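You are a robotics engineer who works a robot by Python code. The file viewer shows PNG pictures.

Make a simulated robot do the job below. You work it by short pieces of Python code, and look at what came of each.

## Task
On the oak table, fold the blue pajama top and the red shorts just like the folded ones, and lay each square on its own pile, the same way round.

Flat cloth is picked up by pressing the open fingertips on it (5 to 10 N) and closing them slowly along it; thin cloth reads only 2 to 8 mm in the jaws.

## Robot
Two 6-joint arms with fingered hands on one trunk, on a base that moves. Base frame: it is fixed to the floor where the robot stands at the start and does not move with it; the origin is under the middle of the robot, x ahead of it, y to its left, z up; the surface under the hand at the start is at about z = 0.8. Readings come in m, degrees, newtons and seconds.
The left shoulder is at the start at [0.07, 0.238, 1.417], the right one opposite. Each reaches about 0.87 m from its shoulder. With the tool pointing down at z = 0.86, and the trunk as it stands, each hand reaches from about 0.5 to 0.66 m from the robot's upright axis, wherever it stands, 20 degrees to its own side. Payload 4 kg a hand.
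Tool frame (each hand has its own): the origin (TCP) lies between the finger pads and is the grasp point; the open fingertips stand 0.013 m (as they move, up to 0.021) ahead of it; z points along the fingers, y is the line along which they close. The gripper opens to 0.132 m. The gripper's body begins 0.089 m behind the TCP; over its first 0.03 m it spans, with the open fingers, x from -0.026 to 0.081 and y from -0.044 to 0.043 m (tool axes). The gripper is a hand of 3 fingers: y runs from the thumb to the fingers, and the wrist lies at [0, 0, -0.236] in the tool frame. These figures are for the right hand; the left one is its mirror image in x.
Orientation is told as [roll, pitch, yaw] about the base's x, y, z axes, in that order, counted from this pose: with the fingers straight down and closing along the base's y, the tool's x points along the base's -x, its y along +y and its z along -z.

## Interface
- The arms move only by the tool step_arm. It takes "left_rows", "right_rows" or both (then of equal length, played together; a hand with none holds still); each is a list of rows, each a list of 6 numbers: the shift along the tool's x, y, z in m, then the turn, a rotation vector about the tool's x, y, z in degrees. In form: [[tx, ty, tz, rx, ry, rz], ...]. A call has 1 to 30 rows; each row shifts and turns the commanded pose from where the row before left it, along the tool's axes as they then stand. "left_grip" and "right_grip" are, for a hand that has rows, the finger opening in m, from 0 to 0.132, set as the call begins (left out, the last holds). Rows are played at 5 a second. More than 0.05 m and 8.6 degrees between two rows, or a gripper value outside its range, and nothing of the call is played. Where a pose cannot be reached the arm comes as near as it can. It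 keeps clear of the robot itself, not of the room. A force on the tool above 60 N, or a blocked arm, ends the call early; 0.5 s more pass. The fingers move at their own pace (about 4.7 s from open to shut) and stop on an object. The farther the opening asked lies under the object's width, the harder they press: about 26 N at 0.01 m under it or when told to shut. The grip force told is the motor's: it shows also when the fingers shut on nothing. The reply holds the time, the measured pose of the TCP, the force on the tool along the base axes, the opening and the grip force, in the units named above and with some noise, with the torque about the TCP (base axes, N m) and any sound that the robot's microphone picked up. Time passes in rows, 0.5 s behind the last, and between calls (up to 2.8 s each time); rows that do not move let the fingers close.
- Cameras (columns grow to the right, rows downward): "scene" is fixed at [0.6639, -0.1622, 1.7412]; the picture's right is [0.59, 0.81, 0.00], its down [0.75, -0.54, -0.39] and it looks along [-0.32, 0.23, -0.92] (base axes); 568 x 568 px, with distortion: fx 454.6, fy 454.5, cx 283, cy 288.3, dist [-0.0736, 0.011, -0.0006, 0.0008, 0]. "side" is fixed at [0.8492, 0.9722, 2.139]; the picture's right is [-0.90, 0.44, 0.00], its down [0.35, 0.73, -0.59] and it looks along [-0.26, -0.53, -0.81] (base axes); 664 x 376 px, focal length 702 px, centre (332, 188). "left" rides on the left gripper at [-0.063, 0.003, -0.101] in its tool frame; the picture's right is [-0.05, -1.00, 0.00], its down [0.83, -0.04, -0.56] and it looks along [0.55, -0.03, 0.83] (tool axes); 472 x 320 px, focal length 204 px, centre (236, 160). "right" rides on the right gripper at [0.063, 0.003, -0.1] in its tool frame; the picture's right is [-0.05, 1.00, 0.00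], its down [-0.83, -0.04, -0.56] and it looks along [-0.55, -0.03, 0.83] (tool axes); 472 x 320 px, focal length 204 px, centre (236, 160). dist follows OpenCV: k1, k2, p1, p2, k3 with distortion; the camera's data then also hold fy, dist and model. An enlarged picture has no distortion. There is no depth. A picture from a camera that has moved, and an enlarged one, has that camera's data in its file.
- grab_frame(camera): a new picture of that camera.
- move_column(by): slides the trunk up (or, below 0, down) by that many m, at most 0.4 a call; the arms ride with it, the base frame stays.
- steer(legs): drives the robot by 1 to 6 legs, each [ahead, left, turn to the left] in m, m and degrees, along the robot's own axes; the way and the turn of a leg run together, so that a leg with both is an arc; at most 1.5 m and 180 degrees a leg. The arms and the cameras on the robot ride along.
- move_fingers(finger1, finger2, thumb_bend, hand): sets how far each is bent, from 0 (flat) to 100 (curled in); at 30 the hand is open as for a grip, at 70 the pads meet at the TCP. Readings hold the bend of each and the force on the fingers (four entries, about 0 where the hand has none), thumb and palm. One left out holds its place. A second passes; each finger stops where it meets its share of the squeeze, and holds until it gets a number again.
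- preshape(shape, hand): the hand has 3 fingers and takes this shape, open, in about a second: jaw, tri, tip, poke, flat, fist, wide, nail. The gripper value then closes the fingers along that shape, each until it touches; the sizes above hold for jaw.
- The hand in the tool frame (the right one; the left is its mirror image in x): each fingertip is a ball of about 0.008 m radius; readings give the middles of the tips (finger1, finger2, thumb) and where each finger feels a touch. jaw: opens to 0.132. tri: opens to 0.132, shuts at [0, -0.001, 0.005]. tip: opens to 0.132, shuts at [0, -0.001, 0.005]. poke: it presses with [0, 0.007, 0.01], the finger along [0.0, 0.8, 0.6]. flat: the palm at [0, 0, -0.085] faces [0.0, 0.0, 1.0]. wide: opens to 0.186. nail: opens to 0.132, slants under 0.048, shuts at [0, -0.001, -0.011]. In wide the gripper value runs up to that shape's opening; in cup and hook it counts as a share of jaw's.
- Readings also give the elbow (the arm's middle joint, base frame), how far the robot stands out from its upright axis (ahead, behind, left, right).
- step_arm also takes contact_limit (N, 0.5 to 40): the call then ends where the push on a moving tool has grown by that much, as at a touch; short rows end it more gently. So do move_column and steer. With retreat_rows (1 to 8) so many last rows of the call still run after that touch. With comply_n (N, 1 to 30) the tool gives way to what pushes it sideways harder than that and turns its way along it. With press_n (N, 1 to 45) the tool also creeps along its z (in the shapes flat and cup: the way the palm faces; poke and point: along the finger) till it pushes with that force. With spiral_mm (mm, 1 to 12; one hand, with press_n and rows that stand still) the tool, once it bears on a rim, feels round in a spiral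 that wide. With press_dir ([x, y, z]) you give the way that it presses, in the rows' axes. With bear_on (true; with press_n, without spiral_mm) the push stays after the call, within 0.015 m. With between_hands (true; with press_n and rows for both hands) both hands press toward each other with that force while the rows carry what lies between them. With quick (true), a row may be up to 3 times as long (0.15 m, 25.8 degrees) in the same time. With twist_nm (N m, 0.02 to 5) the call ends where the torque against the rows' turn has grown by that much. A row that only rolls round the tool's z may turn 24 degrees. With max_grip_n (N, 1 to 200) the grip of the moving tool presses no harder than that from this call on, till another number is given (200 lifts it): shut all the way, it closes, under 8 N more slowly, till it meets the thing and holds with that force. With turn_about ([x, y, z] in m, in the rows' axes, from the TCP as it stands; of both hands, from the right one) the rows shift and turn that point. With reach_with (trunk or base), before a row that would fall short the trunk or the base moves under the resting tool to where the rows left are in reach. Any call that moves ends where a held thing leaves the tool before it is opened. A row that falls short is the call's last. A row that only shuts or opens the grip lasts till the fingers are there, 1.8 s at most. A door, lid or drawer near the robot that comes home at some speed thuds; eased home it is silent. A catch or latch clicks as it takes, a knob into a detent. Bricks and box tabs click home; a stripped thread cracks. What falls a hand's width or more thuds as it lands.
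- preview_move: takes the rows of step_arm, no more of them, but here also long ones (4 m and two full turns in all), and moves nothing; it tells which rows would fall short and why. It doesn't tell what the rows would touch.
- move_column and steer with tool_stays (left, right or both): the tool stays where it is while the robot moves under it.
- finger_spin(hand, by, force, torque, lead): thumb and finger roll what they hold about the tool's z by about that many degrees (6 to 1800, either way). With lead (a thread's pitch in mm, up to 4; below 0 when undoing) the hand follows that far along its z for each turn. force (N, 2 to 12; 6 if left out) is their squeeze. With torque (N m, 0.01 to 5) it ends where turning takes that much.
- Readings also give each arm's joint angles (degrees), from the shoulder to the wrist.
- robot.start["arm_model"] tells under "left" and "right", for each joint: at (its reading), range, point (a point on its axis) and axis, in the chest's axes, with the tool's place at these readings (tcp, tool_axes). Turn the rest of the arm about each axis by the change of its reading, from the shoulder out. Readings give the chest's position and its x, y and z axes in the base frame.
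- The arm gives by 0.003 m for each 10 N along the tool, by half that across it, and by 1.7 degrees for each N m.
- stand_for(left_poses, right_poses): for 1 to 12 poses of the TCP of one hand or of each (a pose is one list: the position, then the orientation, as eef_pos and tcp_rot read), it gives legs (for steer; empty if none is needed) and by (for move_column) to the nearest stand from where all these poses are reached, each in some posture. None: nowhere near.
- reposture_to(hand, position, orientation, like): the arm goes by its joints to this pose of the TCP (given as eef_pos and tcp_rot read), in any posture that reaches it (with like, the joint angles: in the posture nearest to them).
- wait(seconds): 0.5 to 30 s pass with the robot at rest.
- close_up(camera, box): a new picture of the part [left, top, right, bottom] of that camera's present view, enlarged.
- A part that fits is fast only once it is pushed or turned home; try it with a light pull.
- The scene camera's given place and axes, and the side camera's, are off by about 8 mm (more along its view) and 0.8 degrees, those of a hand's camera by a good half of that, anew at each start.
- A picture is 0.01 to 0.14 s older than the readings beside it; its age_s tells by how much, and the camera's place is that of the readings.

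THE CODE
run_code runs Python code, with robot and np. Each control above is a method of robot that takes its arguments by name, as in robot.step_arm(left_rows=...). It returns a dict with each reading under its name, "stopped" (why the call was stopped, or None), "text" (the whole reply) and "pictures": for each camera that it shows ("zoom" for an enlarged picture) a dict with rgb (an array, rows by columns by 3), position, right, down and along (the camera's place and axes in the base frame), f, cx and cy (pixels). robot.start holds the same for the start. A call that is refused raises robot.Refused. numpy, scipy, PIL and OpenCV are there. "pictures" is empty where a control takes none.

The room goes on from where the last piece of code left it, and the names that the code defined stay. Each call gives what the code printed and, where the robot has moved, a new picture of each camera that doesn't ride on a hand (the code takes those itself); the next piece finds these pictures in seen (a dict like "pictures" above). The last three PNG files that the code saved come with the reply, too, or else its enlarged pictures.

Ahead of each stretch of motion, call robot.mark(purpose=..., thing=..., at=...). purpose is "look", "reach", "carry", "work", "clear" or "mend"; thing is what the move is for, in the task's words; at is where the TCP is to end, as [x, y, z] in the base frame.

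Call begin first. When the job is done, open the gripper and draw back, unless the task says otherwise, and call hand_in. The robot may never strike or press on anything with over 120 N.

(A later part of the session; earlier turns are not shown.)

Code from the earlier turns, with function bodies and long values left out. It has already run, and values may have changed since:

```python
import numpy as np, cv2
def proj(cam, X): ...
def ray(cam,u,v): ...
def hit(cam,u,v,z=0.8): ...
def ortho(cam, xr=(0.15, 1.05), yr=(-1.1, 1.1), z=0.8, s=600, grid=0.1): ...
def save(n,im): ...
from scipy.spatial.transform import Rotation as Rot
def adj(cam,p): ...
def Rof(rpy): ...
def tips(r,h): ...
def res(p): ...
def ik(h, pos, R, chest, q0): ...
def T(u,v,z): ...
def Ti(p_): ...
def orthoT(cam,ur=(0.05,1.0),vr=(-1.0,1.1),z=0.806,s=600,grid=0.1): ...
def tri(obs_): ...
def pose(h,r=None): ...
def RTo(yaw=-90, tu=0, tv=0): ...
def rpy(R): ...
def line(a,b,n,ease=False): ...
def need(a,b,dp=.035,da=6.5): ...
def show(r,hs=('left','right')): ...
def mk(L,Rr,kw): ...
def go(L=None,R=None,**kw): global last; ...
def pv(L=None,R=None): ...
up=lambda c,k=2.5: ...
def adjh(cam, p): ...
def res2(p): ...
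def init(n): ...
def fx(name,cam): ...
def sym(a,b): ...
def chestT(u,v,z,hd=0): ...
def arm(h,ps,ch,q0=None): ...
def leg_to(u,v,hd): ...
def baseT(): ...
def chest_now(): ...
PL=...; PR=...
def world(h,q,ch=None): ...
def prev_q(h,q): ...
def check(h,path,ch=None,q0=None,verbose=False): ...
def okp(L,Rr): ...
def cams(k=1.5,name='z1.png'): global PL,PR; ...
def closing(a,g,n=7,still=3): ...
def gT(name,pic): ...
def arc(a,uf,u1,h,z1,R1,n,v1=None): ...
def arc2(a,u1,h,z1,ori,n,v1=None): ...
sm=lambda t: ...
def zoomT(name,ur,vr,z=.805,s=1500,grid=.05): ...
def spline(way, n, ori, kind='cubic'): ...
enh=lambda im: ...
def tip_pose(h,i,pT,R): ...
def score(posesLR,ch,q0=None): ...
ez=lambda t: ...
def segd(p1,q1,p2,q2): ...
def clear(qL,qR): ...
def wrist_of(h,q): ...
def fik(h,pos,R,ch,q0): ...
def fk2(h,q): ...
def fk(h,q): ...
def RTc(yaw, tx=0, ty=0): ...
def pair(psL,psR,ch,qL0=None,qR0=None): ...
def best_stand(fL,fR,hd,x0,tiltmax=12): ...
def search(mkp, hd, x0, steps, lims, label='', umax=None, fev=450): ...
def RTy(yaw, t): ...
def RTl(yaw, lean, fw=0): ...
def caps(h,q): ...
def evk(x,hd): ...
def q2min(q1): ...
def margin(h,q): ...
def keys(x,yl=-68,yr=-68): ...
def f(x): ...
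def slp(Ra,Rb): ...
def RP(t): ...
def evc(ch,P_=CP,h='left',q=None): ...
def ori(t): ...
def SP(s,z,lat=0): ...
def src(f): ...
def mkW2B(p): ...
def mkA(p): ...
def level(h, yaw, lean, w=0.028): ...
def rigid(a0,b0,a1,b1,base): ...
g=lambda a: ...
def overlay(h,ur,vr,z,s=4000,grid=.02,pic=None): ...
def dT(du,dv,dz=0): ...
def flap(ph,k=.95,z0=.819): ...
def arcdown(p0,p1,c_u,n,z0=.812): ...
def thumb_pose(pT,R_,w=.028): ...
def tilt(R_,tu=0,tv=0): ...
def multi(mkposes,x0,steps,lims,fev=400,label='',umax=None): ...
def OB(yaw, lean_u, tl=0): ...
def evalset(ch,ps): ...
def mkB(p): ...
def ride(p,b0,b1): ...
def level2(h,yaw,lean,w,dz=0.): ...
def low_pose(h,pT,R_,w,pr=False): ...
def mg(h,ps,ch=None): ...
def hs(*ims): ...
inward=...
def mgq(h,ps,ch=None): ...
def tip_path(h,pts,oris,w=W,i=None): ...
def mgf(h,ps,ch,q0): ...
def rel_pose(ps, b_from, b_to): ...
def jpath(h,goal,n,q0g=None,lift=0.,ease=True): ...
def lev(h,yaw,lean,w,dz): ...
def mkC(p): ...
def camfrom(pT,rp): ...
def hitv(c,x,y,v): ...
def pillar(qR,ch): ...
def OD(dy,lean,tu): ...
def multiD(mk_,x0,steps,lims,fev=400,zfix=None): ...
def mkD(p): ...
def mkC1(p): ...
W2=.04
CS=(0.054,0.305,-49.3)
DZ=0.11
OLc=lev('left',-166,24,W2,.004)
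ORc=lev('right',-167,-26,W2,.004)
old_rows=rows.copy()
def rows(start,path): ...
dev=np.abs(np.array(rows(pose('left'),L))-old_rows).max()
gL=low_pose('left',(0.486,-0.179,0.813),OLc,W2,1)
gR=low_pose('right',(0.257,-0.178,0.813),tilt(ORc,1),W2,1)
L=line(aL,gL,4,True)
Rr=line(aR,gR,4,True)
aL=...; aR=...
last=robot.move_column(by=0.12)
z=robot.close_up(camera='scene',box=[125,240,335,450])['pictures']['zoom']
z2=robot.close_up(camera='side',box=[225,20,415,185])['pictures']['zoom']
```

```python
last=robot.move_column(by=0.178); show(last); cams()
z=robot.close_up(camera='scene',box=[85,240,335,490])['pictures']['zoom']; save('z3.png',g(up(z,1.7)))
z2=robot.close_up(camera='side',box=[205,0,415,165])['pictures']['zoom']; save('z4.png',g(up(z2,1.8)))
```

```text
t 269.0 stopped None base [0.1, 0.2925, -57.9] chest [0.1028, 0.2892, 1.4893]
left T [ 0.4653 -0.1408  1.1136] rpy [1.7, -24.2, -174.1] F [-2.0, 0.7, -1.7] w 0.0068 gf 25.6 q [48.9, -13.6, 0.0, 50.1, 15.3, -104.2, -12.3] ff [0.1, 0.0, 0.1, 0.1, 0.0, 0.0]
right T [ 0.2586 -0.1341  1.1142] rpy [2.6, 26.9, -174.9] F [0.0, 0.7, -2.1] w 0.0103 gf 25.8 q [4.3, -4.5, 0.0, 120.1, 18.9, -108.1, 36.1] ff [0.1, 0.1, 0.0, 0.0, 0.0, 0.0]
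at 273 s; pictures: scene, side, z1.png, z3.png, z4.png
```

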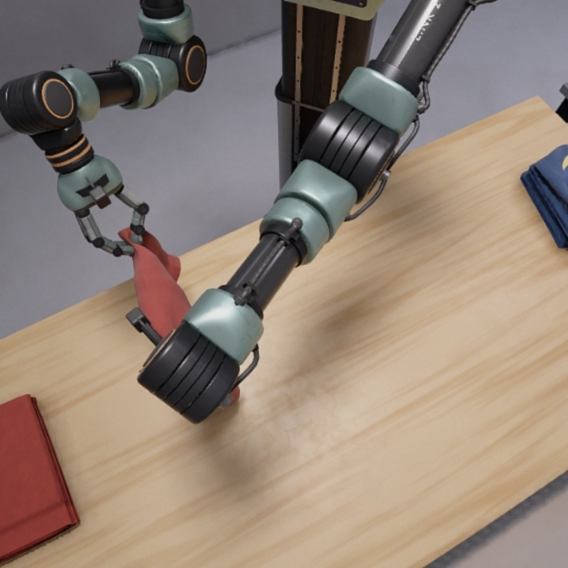

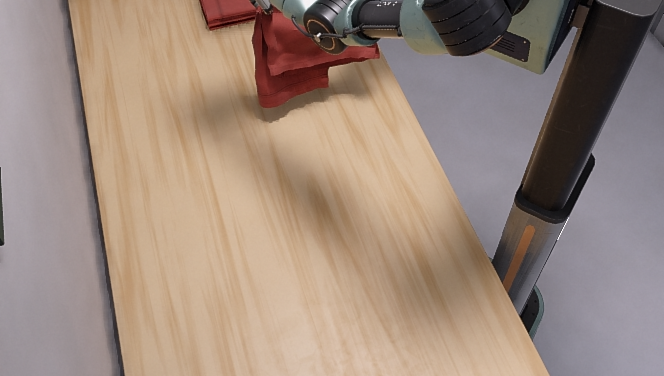

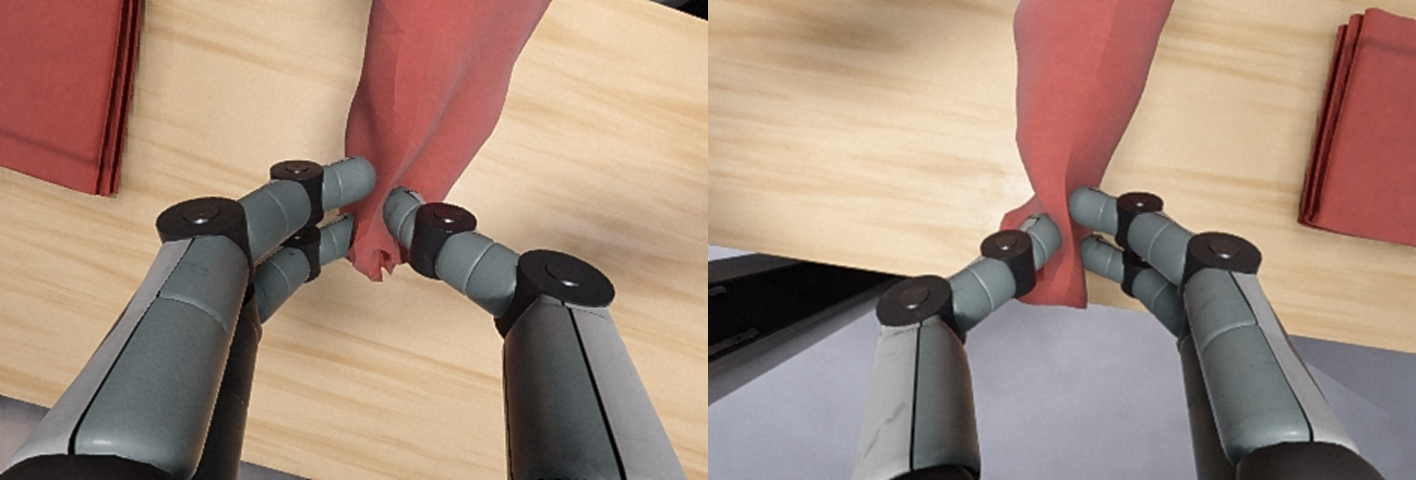

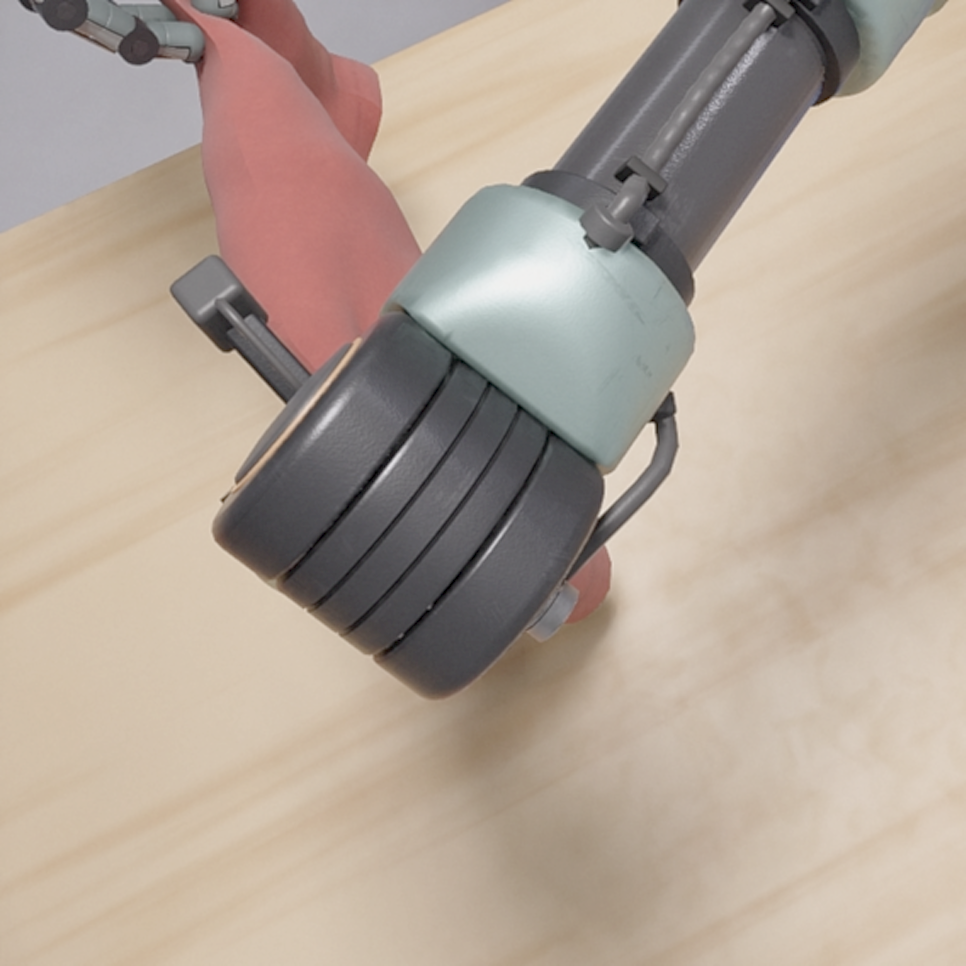

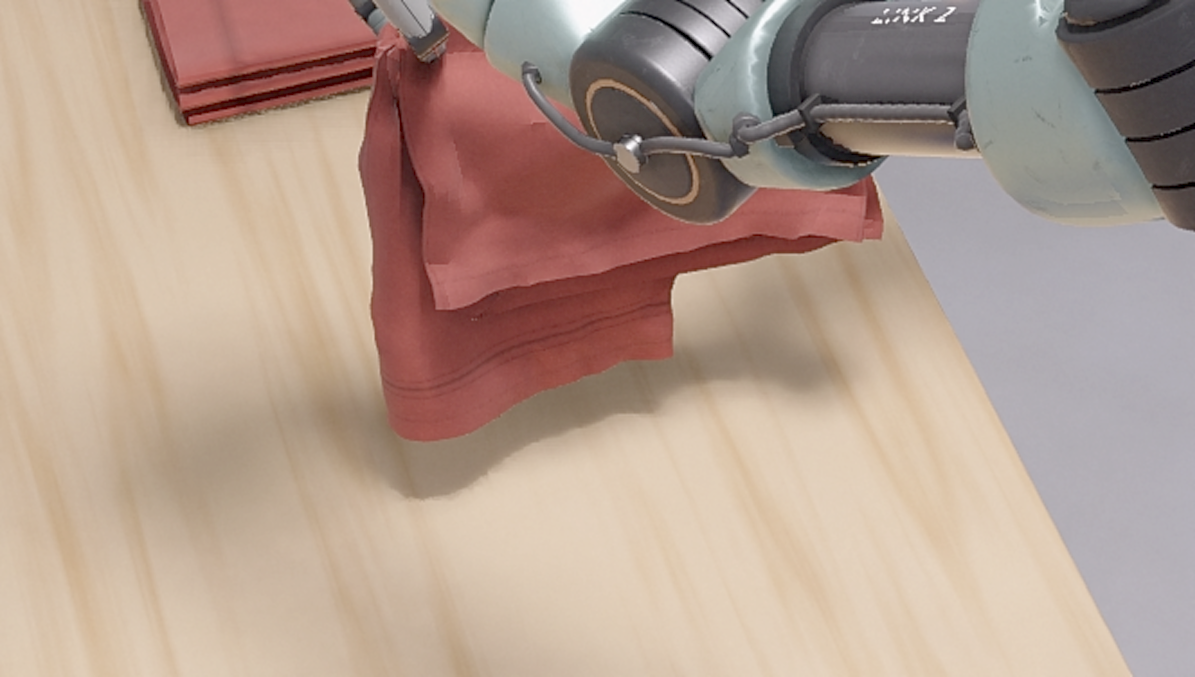

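```python
z2c=fx('side',z2)
for nm,(x,y) in dict(waist_in=(420,440),waist_out=(672,357),hem_in=(440,308),hem_out=(882,238)).items():
    print(nm,[hitv(z2c,x/1.8,y/1.8,v).round(3).tolist() for v in (-.14,-.11)])
DS=(-0.137,-0.505,-6.5); VL,VR=-0.511,-0.718
def drape_ori(k):
    return OD(6,29.5+15.5*k,30+9*k),OD(6,-(11-2*k),39+2*k)
oL,oR=drape_ori(0)
preL=rel_pose((T(0.572,VL,1.105),oL),baseT(),DS); preR=rel_pose((T(0.577,VR,1.105),oR),baseT(),DS)
def pair_path(aL,aR,bL,bR,n,fL=lambda t:t,fR=lambda t:t,fp=lambda t:t):
    m0=(aL[0]+aR[0])/2;m1=(bL[0]+bR[0])/2; d0=aL[0]-aR[0];d1=bL[0]-bR[0]
    t0_=np.arctan2(d0[1],d0[0]);t1_=np.arctan2(d1[1],d1[0]); dt=(t1_-t0_+np.pi)%(2*np.pi)-np.pi
    sL=slp(aL[1],bL[1]);sR=slp(aR[1],bR[1]);L=[];R_=[]
    for i in range(1,n+1):
        t=i/n;t=.5*t+.5*t*t*(3-2*t); m=m0+(m1-m0)*fp(t); r=np.linalg.norm(d0[:2])*(1-t)+np.linalg.norm(d1[:2])*t
        d=np.array([r*np.cos(t0_+dt*t),r*np.sin(t0_+dt*t),d0[2]*(1-t)+d1[2]*t])
        L.append((m+d/2,sL(fL(t))));R_.append((m-d/2,sR(fR(t))))
    return L,R_
L,Rr=pair_path(pose('left'),pose('right'),preL,preR,12)
print(Ti(preL[0]).round(3),Ti(preR[0]).round(3)); check('left',L);check('right',Rr); print(okp(L,Rr))
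ch=chest_now(); qL=last['left_joint angles'];qR=last['right_joint angles']
for a_,b_ in zip(L,Rr):
    r=pair(a_,b_,ch,qL,qR); qL,qR=r[1],r[2]; print(round(r[4].min(),1),round(r[5].min(),1),round(r[3],3),end=' | ')
```

```text
waist_in [[0.485, -0.14, 0.794], [0.49, -0.11, 0.827]]
waist_out [[0.319, -0.14, 0.818], [0.328, -0.11, 0.85]]
hem_in [[0.465, -0.14, 0.904], [0.47, -0.11, 0.934]]
hem_out [[0.182, -0.14, 0.881], [0.194, -0.11, 0.912]]
[ 0.57  -0.186  1.105] [ 0.432 -0.341  1.105]
left margin (4.5, 0, 2) bad [] end [ 32.  -8.   0.  70.  20. -68.   5.]
right margin (3.3, 3, 2) bad [] end [ 36.  -6.   0.  66.  10. -66. -16.]
every row is in reach
True
4.5 3.4 0.127 | 5.0 3.4 0.126 | 5.5 3.4 0.125 | 6.0 3.3 0.123 | 6.3 3.5 0.121 | 6.5 4.1 0.118 | 6.5 4.7 0.116 | 6.4 5.3 0.113 | 6.1 6.0 0.111 | 5.7 6.6 0.109 | 5.2 7.4 0.107 | 4.9 7.9 0.106 |
at 273 s; pictures: scene, side
```

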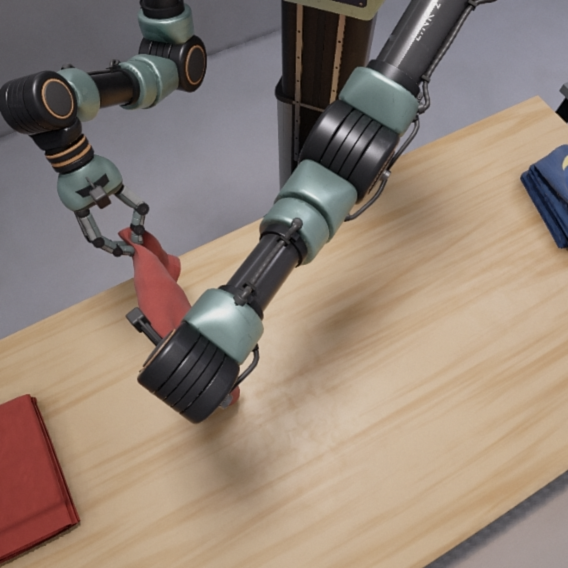

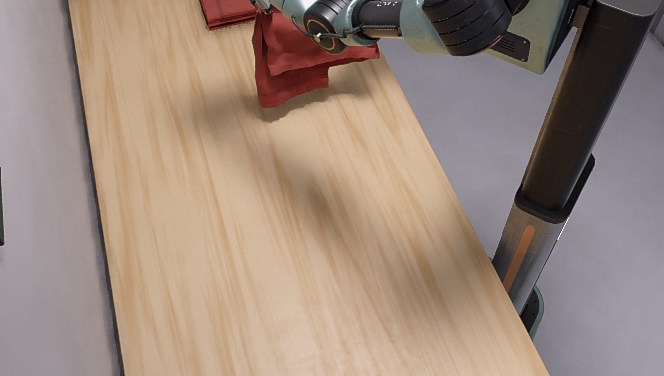

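```python
preL=rel_pose((T(0.575,VL,1.127),oL),baseT(),DS); preR=rel_pose((T(0.580,VR,1.127),oR),baseT(),DS)
L,Rr=pair_path(pose('left'),pose('right'),preL,preR,13); check('left',L);check('right',Rr)
robot.mark(purpose='carry',thing='red shorts',at=T(0.575,VL,1.127).tolist())
if okp(L,Rr):
    go(L,Rr); cams()
    z=robot.close_up(camera='scene',box=[40,300,300,560])['pictures']['zoom']; save('z3.png',g(up(z,1.7)))
    z2=robot.close_up(camera='side',box=[165,0,385,145])['pictures']['zoom']; save('z4.png',g(up(z2,1.8)))
    print(leg_to(*DS))
```

```text
left margin (4.5, 0, 2) bad [] end [ 33.  -8.   0.  72.  19. -71.   6.]
right margin (3.3, 3, 2) bad [] end [ 37.  -6.   0.  68.  10. -69. -15.]
every row is in reach
t 276.3 stopped None base [0.1, 0.2925, -57.9] chest [0.1037, 0.2882, 1.4893]
left T [ 0.5716 -0.1892  1.1282] rpy [34.8, -28.2, -152.6] F [-2.4, -1.0, -1.8] w 0.0066 gf 26.7 q [32.9, -8.6, 0.0, 73.6, 18.3, -71.0, 5.9] ff [0.1, 0.0, 0.1, 0.1, 0.0, 0.0]
right T [ 0.4332 -0.343   1.1273] rpy [38.7, 5.1, -129.9] F [1.2, 1.0, -2.9] w 0.0103 gf 26.5 q [36.6, -5.1, 0.0, 70.1, 10.3, -70.3, -14.4] ff [0.1, 0.1, 0.1, 0.0, 0.0, 0.0]
[0.21473653322128441, -0.8243602549825657, 43.25]
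at 280 s; pictures: scene, side, z1.png, z3.png, z4.png
```

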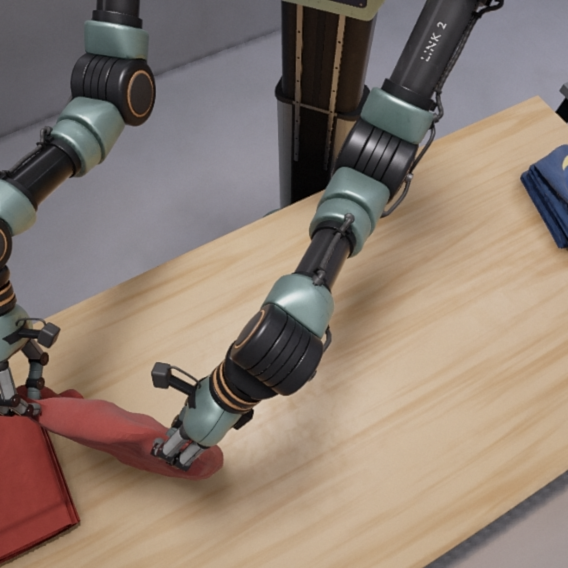

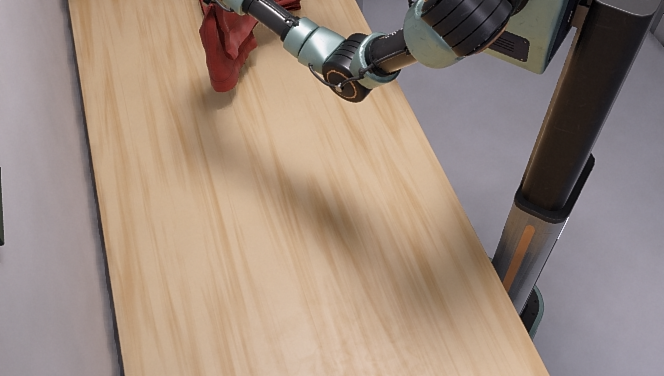

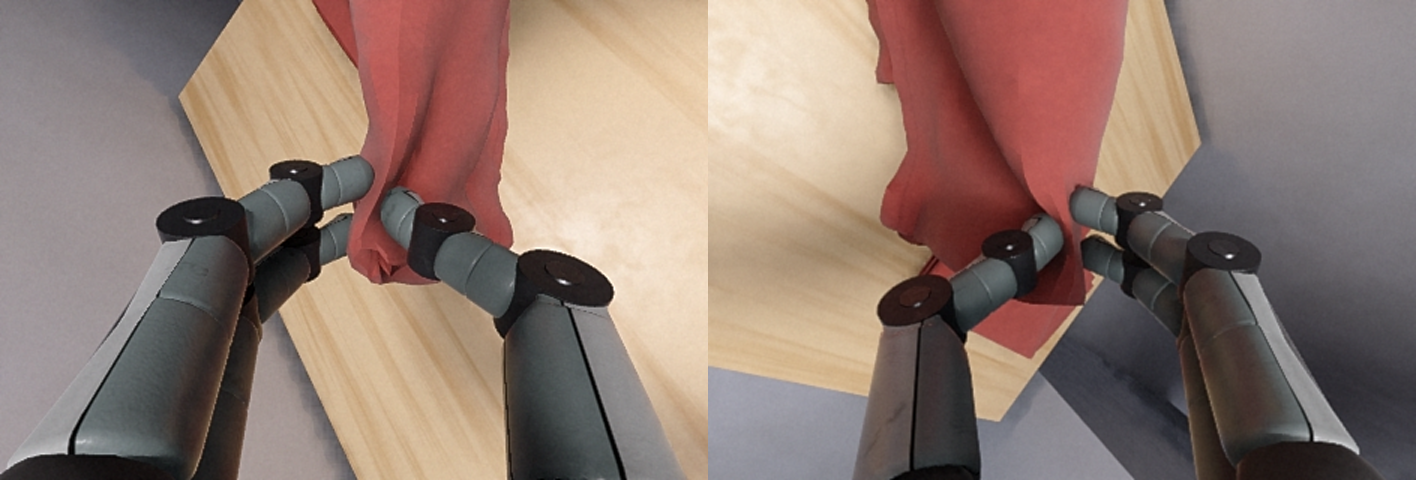

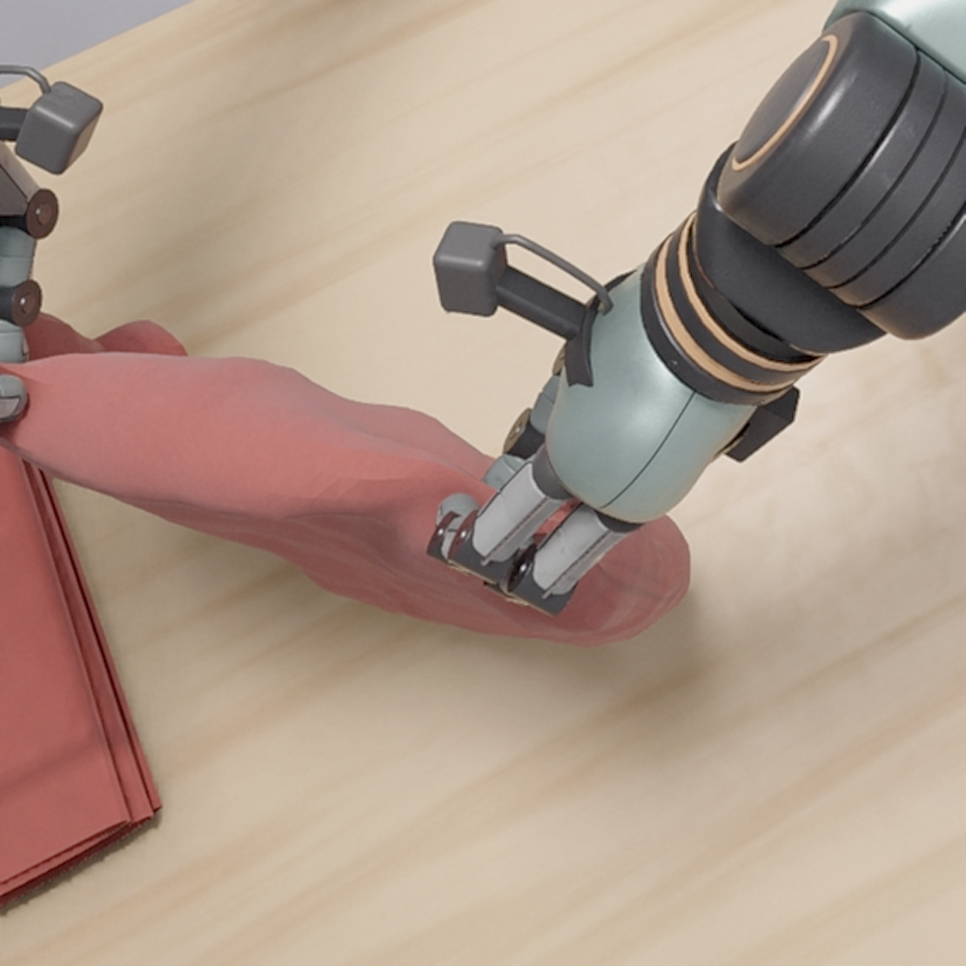

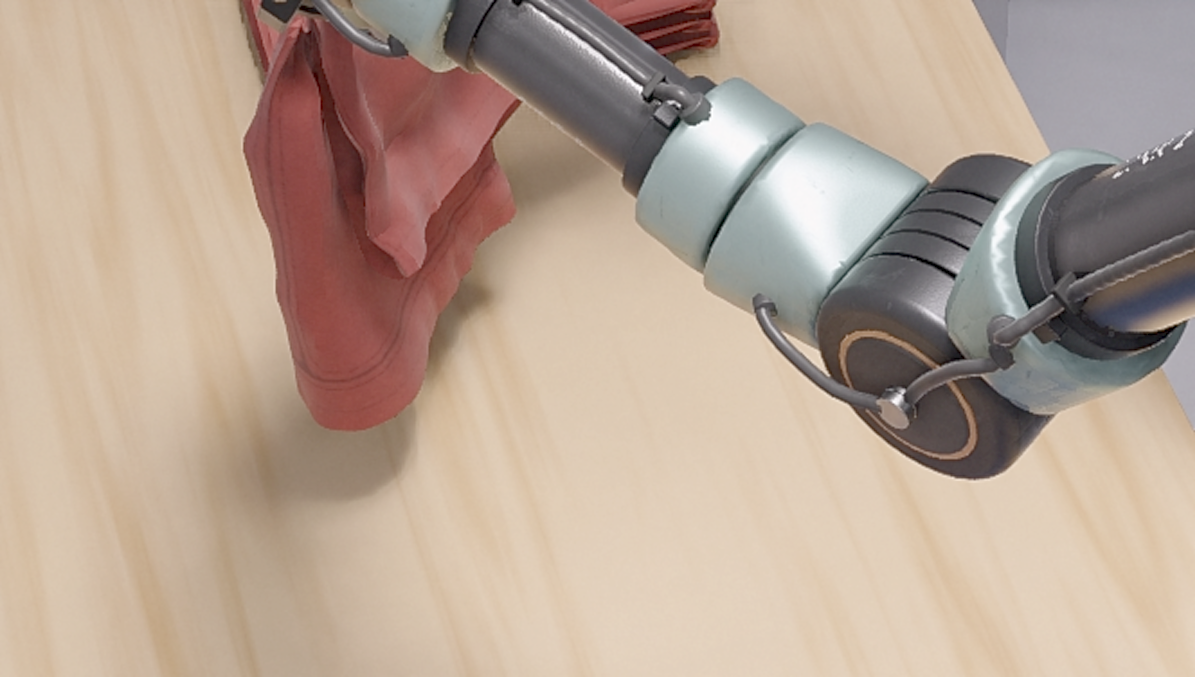

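```python
cR=fx('right',PR)
for x,y in [(1040,370),(1085,424),(1130,478)]:
    print([hitv(cR,(x-708)/1.5,y/1.5,v).round(3).tolist() for v in (-.85,-.87,-.89)])
b0=np.array(baseT()); lg=leg_to(*DS); qR=last['right_joint angles']; b=b0.copy(); out=[]
N=200
for i in range(N):
    a=np.radians(b[2]+lg[2]/N/2); b[:2]+=np.array([np.cos(a)*lg[0]-np.sin(a)*lg[1],np.sin(a)*lg[0]+np.cos(a)*lg[1]])/N; b[2]+=lg[2]/N
    if i%25==24: out.append((b.round(2).tolist(),round(pillar(qR,chestT(b[0],b[1],1.49,b[2])),3)))
print(out)
```

```text
[[0.263, -0.85, 0.794], [0.259, -0.87, 0.78], [0.254, -0.89, 0.766]]
[[0.26, -0.85, 0.947], [0.255, -0.87, 0.938], [0.25, -0.89, 0.929]]
[[0.257, -0.85, 1.057], [0.252, -0.87, 1.052], [0.247, -0.89, 1.047]]
[([0.0, 0.21, -44.34], np.float64(0.438)), ([-0.05, 0.12, -38.94], np.float64(0.387)), ([-0.09, 0.02, -33.53], np.float64(0.329)), ([-0.12, -0.08, -28.12], np.float64(0.267)), ([-0.14, -0.19, -22.72], np.float64(0.209)), ([-0.15, -0.29, -17.31], np.float64(0.16)), ([-0.15, -0.4, -11.91], np.float64(0.106)), ([-0.14, -0.51, -6.5], np.float64(0.041))]
at 280 s; pictures: none, as the robot has not moved
```

```python
last=robot.steer(legs=[lg]); show(last); print(baseT(),last['stopped'],'pillar',pillar(last['right_joint angles'],chest_now())); cams()
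z=robot.close_up(camera='scene',box=[0,380,140,568])['pictures']['zoom']; save('z3.png',g(up(z,1.5)))
z2=robot.close_up(camera='side',box=[165,0,335,80])['pictures']['zoom']; save('z4.png',g(up(z2,1.8)))
```

```text
t 284.3 stopped None base [-0.197, -0.4821, -13.5] chest [-0.1935, -0.4812, 1.4893]
left T [ 0.5829 -0.5022  1.1282] rpy [34.8, -28.3, -108.7] F [-1.4, -2.0, -1.8] w 0.0064 gf 26.9 q [32.9, -8.5, 0.0, 73.7, 18.5, -71.1, 5.8] ff [0.0, 0.1, 0.0, 0.0, 0.1, 0.0]
right T [ 0.5905 -0.7094  1.1276] rpy [38.8, 5.1, -86.1] F [0.6, 1.6, -2.8] w 0.0101 gf 26.2 q [36.6, -5.2, 0.0, 70.1, 10.3, -70.2, -14.4] ff [0.0, 0.0, 0.0, 0.0, 0.1, 0.0]
(np.float64(-0.1267), np.float64(-0.5052), -5.35) None pillar 0.0435673364577865
at 285 s; pictures: scene, side, z1.png, z3.png, z4.png
```

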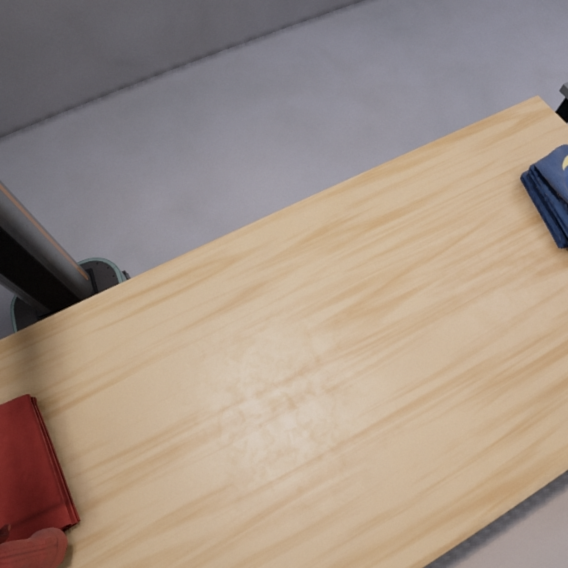

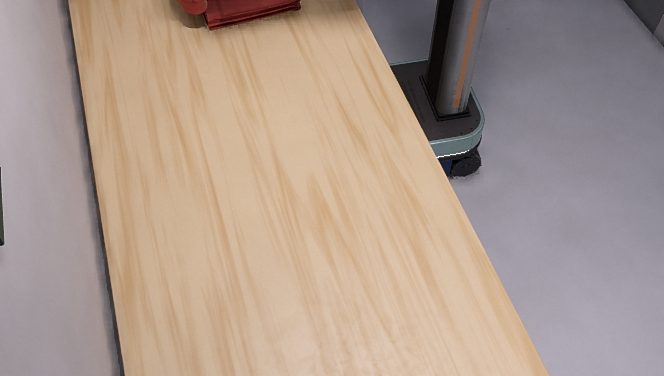

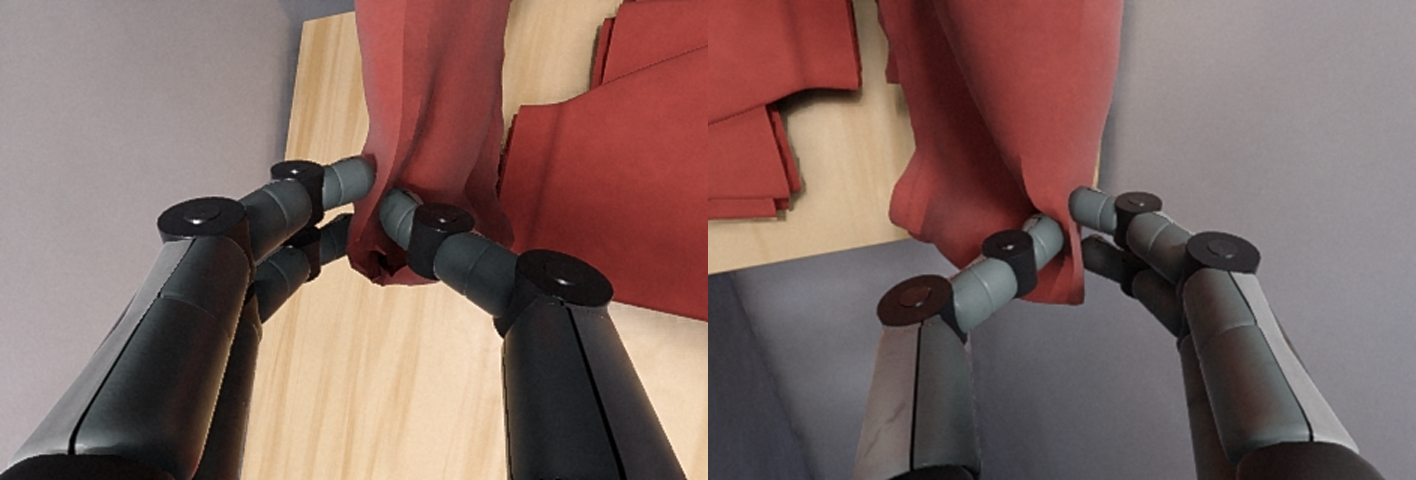

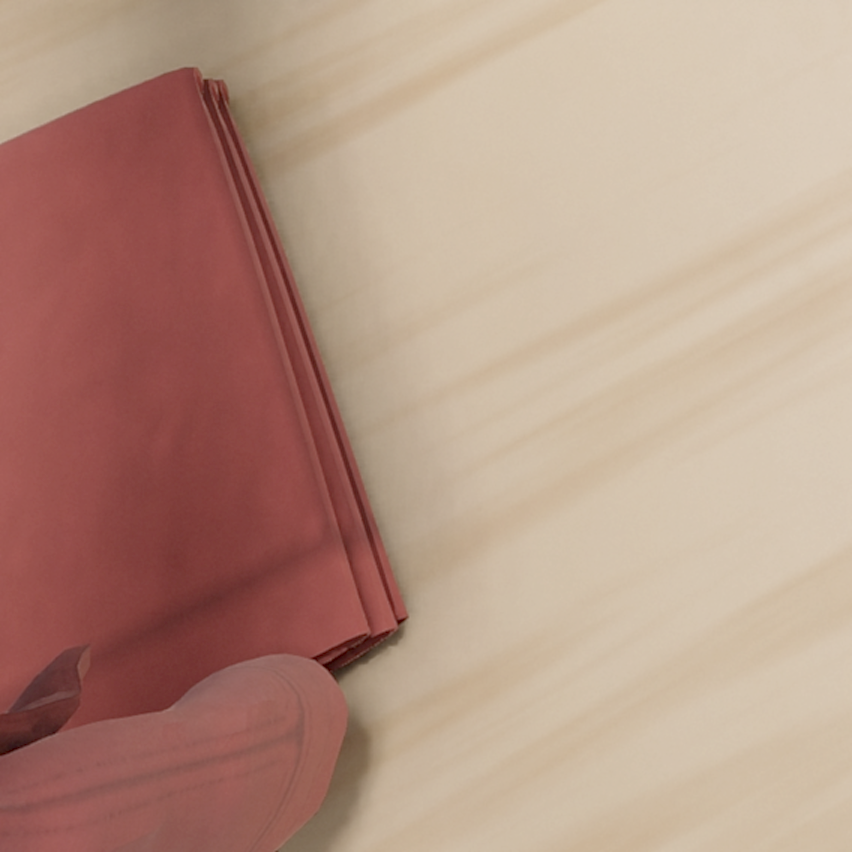

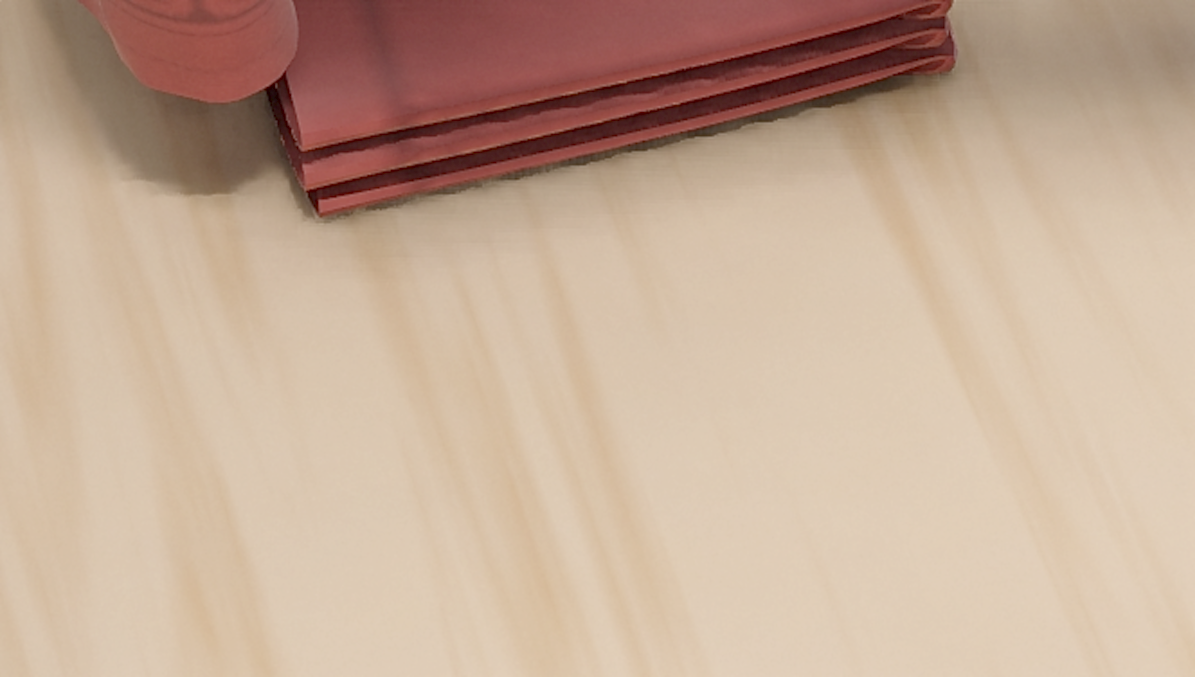

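```python
cL=fx('left',PL);cR=fx('right',PR)
save('o1.png',hs(g(orthoT(cL,(0.25,0.68),(-0.85,-0.40),0.835,2000,0.05)),g(orthoT(cR,(0.25,0.68),(-0.85,-0.40),0.835,2000,0.05))))
zc=fx('scene',z);zd=fx('side',z2)
X,e=tri([(zc,345/1.5,705/1.5),(zd,235/1.8,101/1.8)]); print('waist tip',Ti(X).round(3),e)
print('shadow',Ti(hit(zd,205/1.8,194/1.8,.801)).round(3), hitv(zd,215/1.8,102/1.8,Ti(hit(zd,205/1.8,194/1.8,.801))[1]).round(3))
X,e=tri([(zc,368/1.5,633/1.5),(zd,303/1.8,150/1.8)]); print('pile top corner',Ti(X).round(3),e)
```

```text
waist tip [ 0.59  -0.472  0.857] [np.float64(0.000768303900628289), np.float64(0.0007683039006284308)]
shadow [ 0.606 -0.488  0.801] [ 0.595 -0.488  0.845]
pile top corner [ 0.566 -0.467  0.831] [np.float64(0.0002375586296115432), np.float64(0.0002375586296113842)]
at 285 s; pictures: o1.png
```

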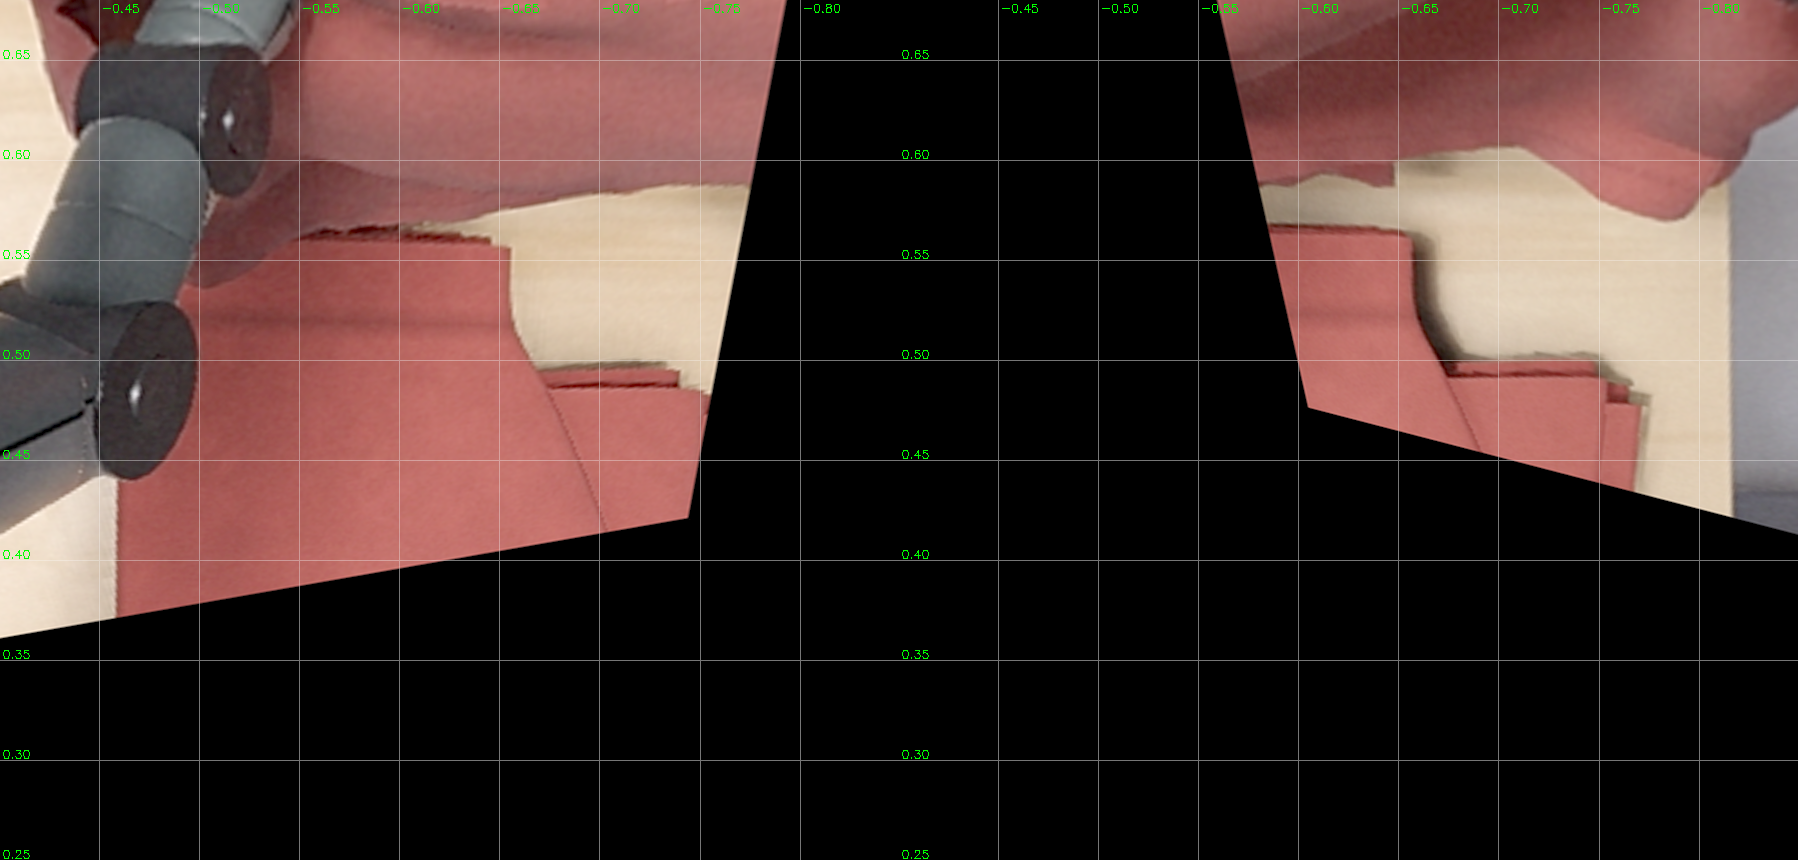

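```python
VL,VR=-0.506,-0.713
aL=pose('left');aR=pose('right'); a0=Ti(aL[0]);b0=Ti(aR[0])
mid=[((a0[0]+b0[0])/2,0,a0[2]),(0.602,0,1.106),(0.594,0,1.088),(0.55,0,1.067),(0.50,0,1.04),(0.45,0,1.007),(0.40,0,0.963),(0.355,0,0.915)]
n=20; M=[Ti(p[0]) for p in spline(mid,n,lambda t:np.eye(3),'pchip')]
def dpose(u_,z_,t=1.):
    k=np.clip((0.58-u_)/(0.58-0.31),0,1); oL,oR=drape_ori(k)
    return (T(u_-.003,a0[1]+(VL-a0[1])*t,z_),oL),(T(u_+.003,b0[1]+(VR-b0[1])*t,z_),oR)
PP=[dpose(m[0],m[2],min(1,(i+1)/5)) for i,m in enumerate(M)]
L=[p[0] for p in PP];Rr=[p[1] for p in PP]
ch=chest_now(); qL=last['left_joint angles'];qR=last['right_joint angles']
for a_,b_ in PP+[dpose(.33,.885),dpose(.305,.86),dpose(.26,.895)]:
    r=pair(a_,b_,ch,qL,qR); qL,qR=r[1],r[2]; print(Ti(a_[0])[[0,2]].round(3),round(r[4].min(),1),round(r[5].min(),1),round(r[3],3),round(pillar(qR,ch),3),qL.round(),qR.round())
```

```text
[0.596 1.116] 5.9 9.2 0.107 0.044 [ 36.  -8.   0.  66.  20. -67.   4.] [ 39.  -5.   0.  64.  10. -66. -14.]
[0.599 1.104] 6.2 9.5 0.107 0.043 [ 36.  -8.   0.  63.  21. -65.   3.] [ 39.  -5.   0.  61.  10. -64. -15.]
[0.593 1.091] 5.6 9.2 0.106 0.043 [ 35.  -8.   0.  63.  21. -64.   2.] [ 38.  -5.   0.  61.  11. -62. -15.]
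[0.583 1.082] 4.7 8.7 0.106 0.043 [ 33.  -8.   0.  65.  20. -64.   2.] [ 35.  -5.   0.  64.  11. -62. -16.]
[0.567 1.075] 3.4 7.7 0.107 0.044 [ 29.  -8.   0.  69.  21. -64.   2.] [ 31.  -5.   0.  68.  11. -63. -16.]
[0.55  1.068] 2.4 6.8 0.109 0.044 [ 25.  -9.   0.  73.  22. -64.   0.] [ 28.  -5.   0.  73.  10. -64. -16.]
[0.534 1.06 ] 1.6 6.0 0.111 0.044 [ 22.  -9.   0.  77.  23. -64.  -1.] [ 24.  -5.   0.  77.  10. -64. -16.]
[0.519 1.052] 0.8 5.3 0.112 0.044 [ 18.  -9.   0.  79.  24. -63.  -2.] [ 21.  -5.   0.  80.  10. -64. -16.]
[0.503 1.044] 0.1 4.6 0.114 0.044 [ 15.  -9.   0.  82.  25. -62.  -4.] [ 18.  -5.   0.  83.  10. -64. -17.]
[0.488 1.035] 0.0 4.0 0.115 0.044 [ 12.  -9.   0.  84.  27. -61.  -6.] [ 15.  -5.   0.  85.  10. -63. -17.]
[0.473 1.025] 0.1 4.0 0.117 0.044 [  9.  -9.   0.  85.  28. -60.  -8.] [ 12.  -5.   0.  88.  10. -63. -17.]
[0.458 1.015] 0.1 4.0 0.119 0.044 [  6.  -9.   0.  86.  30. -58. -10.] [  9.  -5.   0.  89.  10. -61. -18.]
[0.444 1.004] 0.2 4.1 0.12 0.044 [  4.  -9.   0.  87.  32. -57. -13.] [  6.  -5.   0.  91.  10. -60. -18.]
[0.43  0.993] 0.4 4.2 0.122 0.044 [  1.  -9.   0.  87.  35. -55. -15.] [  4.  -5.   0.  92.  11. -58. -19.]
[0.416 0.981] 0.6 4.3 0.123 0.044 [ -1.  -8.   0.  87.  37. -53. -19.] [  1.  -5.   0.  93.  11. -56. -19.]
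[0.402 0.968] 0.9 4.4 0.124 0.044 [ -3.  -8.   0.  86.  40. -51. -22.] [ -1.  -5.   0.  93.  12. -54. -20.]
[0.389 0.955] 1.2 4.6 0.126 0.044 [ -5.  -8.   0.  85.  43. -49. -26.] [ -4.  -4.   0.  93.  12. -52. -21.]
[0.376 0.942] 1.5 4.7 0.127 0.044 [ -6.  -7.   0.  84.  47. -47. -29.] [ -6.  -4.   0.  92.  13. -50. -22.]
[0.364 0.929] 1.8 4.9 0.128 0.044 [ -8.  -7.   0.  82.  50. -46. -34.] [ -7.  -4.   0.  92.  14. -47. -23.]
[0.352 0.915] 2.2 5.1 0.13 0.044 [ -9.  -7.   0.  80.  54. -44. -39.] [ -9.  -4.   0.  91.  14. -44. -24.]
[0.327 0.885] 2.9 5.6 0.132 0.044 [-10.  -6.   0.  74.  64. -41. -50.] [-12.  -3.   0.  88.  17. -38. -26.]
[0.302 0.86 ] 3.4 6.0 0.134 0.044 [-11.  -6.   0.  68.  73. -40. -61.] [-15.  -3.   0.  85.  19. -33. -29.]
[0.257 0.895] 1.6 6.0 0.134 0.044 [-22.  -7.   0.  85.  66. -42. -54.] [-25.  -3.   0.  99.  18. -37. -28.]
at 285 s; pictures: none, as the robot has not moved
```

```python
def drape_ori(k):
    return OD(6,np.interp(k,[0,.12,.35,1],[30,34,39.5,47]),30+9*k),OD(6,-(11-2*k),39+2*k)
PP=[dpose(m[0],m[2],min(1,(i+1)/5)) for i,m in enumerate(M)]
L=[p[0] for p in PP];Rr=[p[1] for p in PP]
check('left',L);check('right',Rr)
robot.mark(purpose='carry',thing='red shorts',at=T(0.302,VL,0.86).tolist())
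if okp(L,Rr):
    go(L,Rr); cams()
    cam,o=zoomT('scene',(0.22,0.66),(-0.68,-0.38),z=0.85,s=2000,grid=0.05); save('o1.png',g(o))
    z2=robot.close_up(camera='side',box=[175,0,325,60])['pictures']['zoom']; save('z4.png',g(up(z2,1.8)))
```

```text
left margin (2.3, 8, 2) bad [] end [ -7.  -5.   0.  78.  59. -45. -42.]
right margin (4.0, 9, 2) bad [] end [ -9.  -4.   0.  91.  14. -44. -24.]
every row is in reach
t 289.9 stopped None base [-0.197, -0.4822, -13.5] chest [-0.1975, -0.4815, 1.4894]
left T [ 0.3514 -0.5069  0.915 ] rpy [49.5, -37.0, -126.0] F [-0.4, -1.1, -1.0] w 0.0064 gf 26.3 q [-7.6, -5.6, 0.0, 78.4, 58.7, -45.0, -41.6] ff [0.0, 0.1, 0.1, 0.0, 0.1, 0.1]
right T [ 0.3576 -0.7138  0.9156] rpy [40.7, 3.4, -87.5] F [1.2, -0.1, -1.9] w 0.0101 gf 25.6 q [-8.9, -3.7, 0.0, 90.8, 15.1, -44.4, -24.0] ff [0.0, 0.1, 0.0, 0.0, 0.0, 0.0]
at 290 s; pictures: scene, side, z1.png, o1.png, z4.png
```

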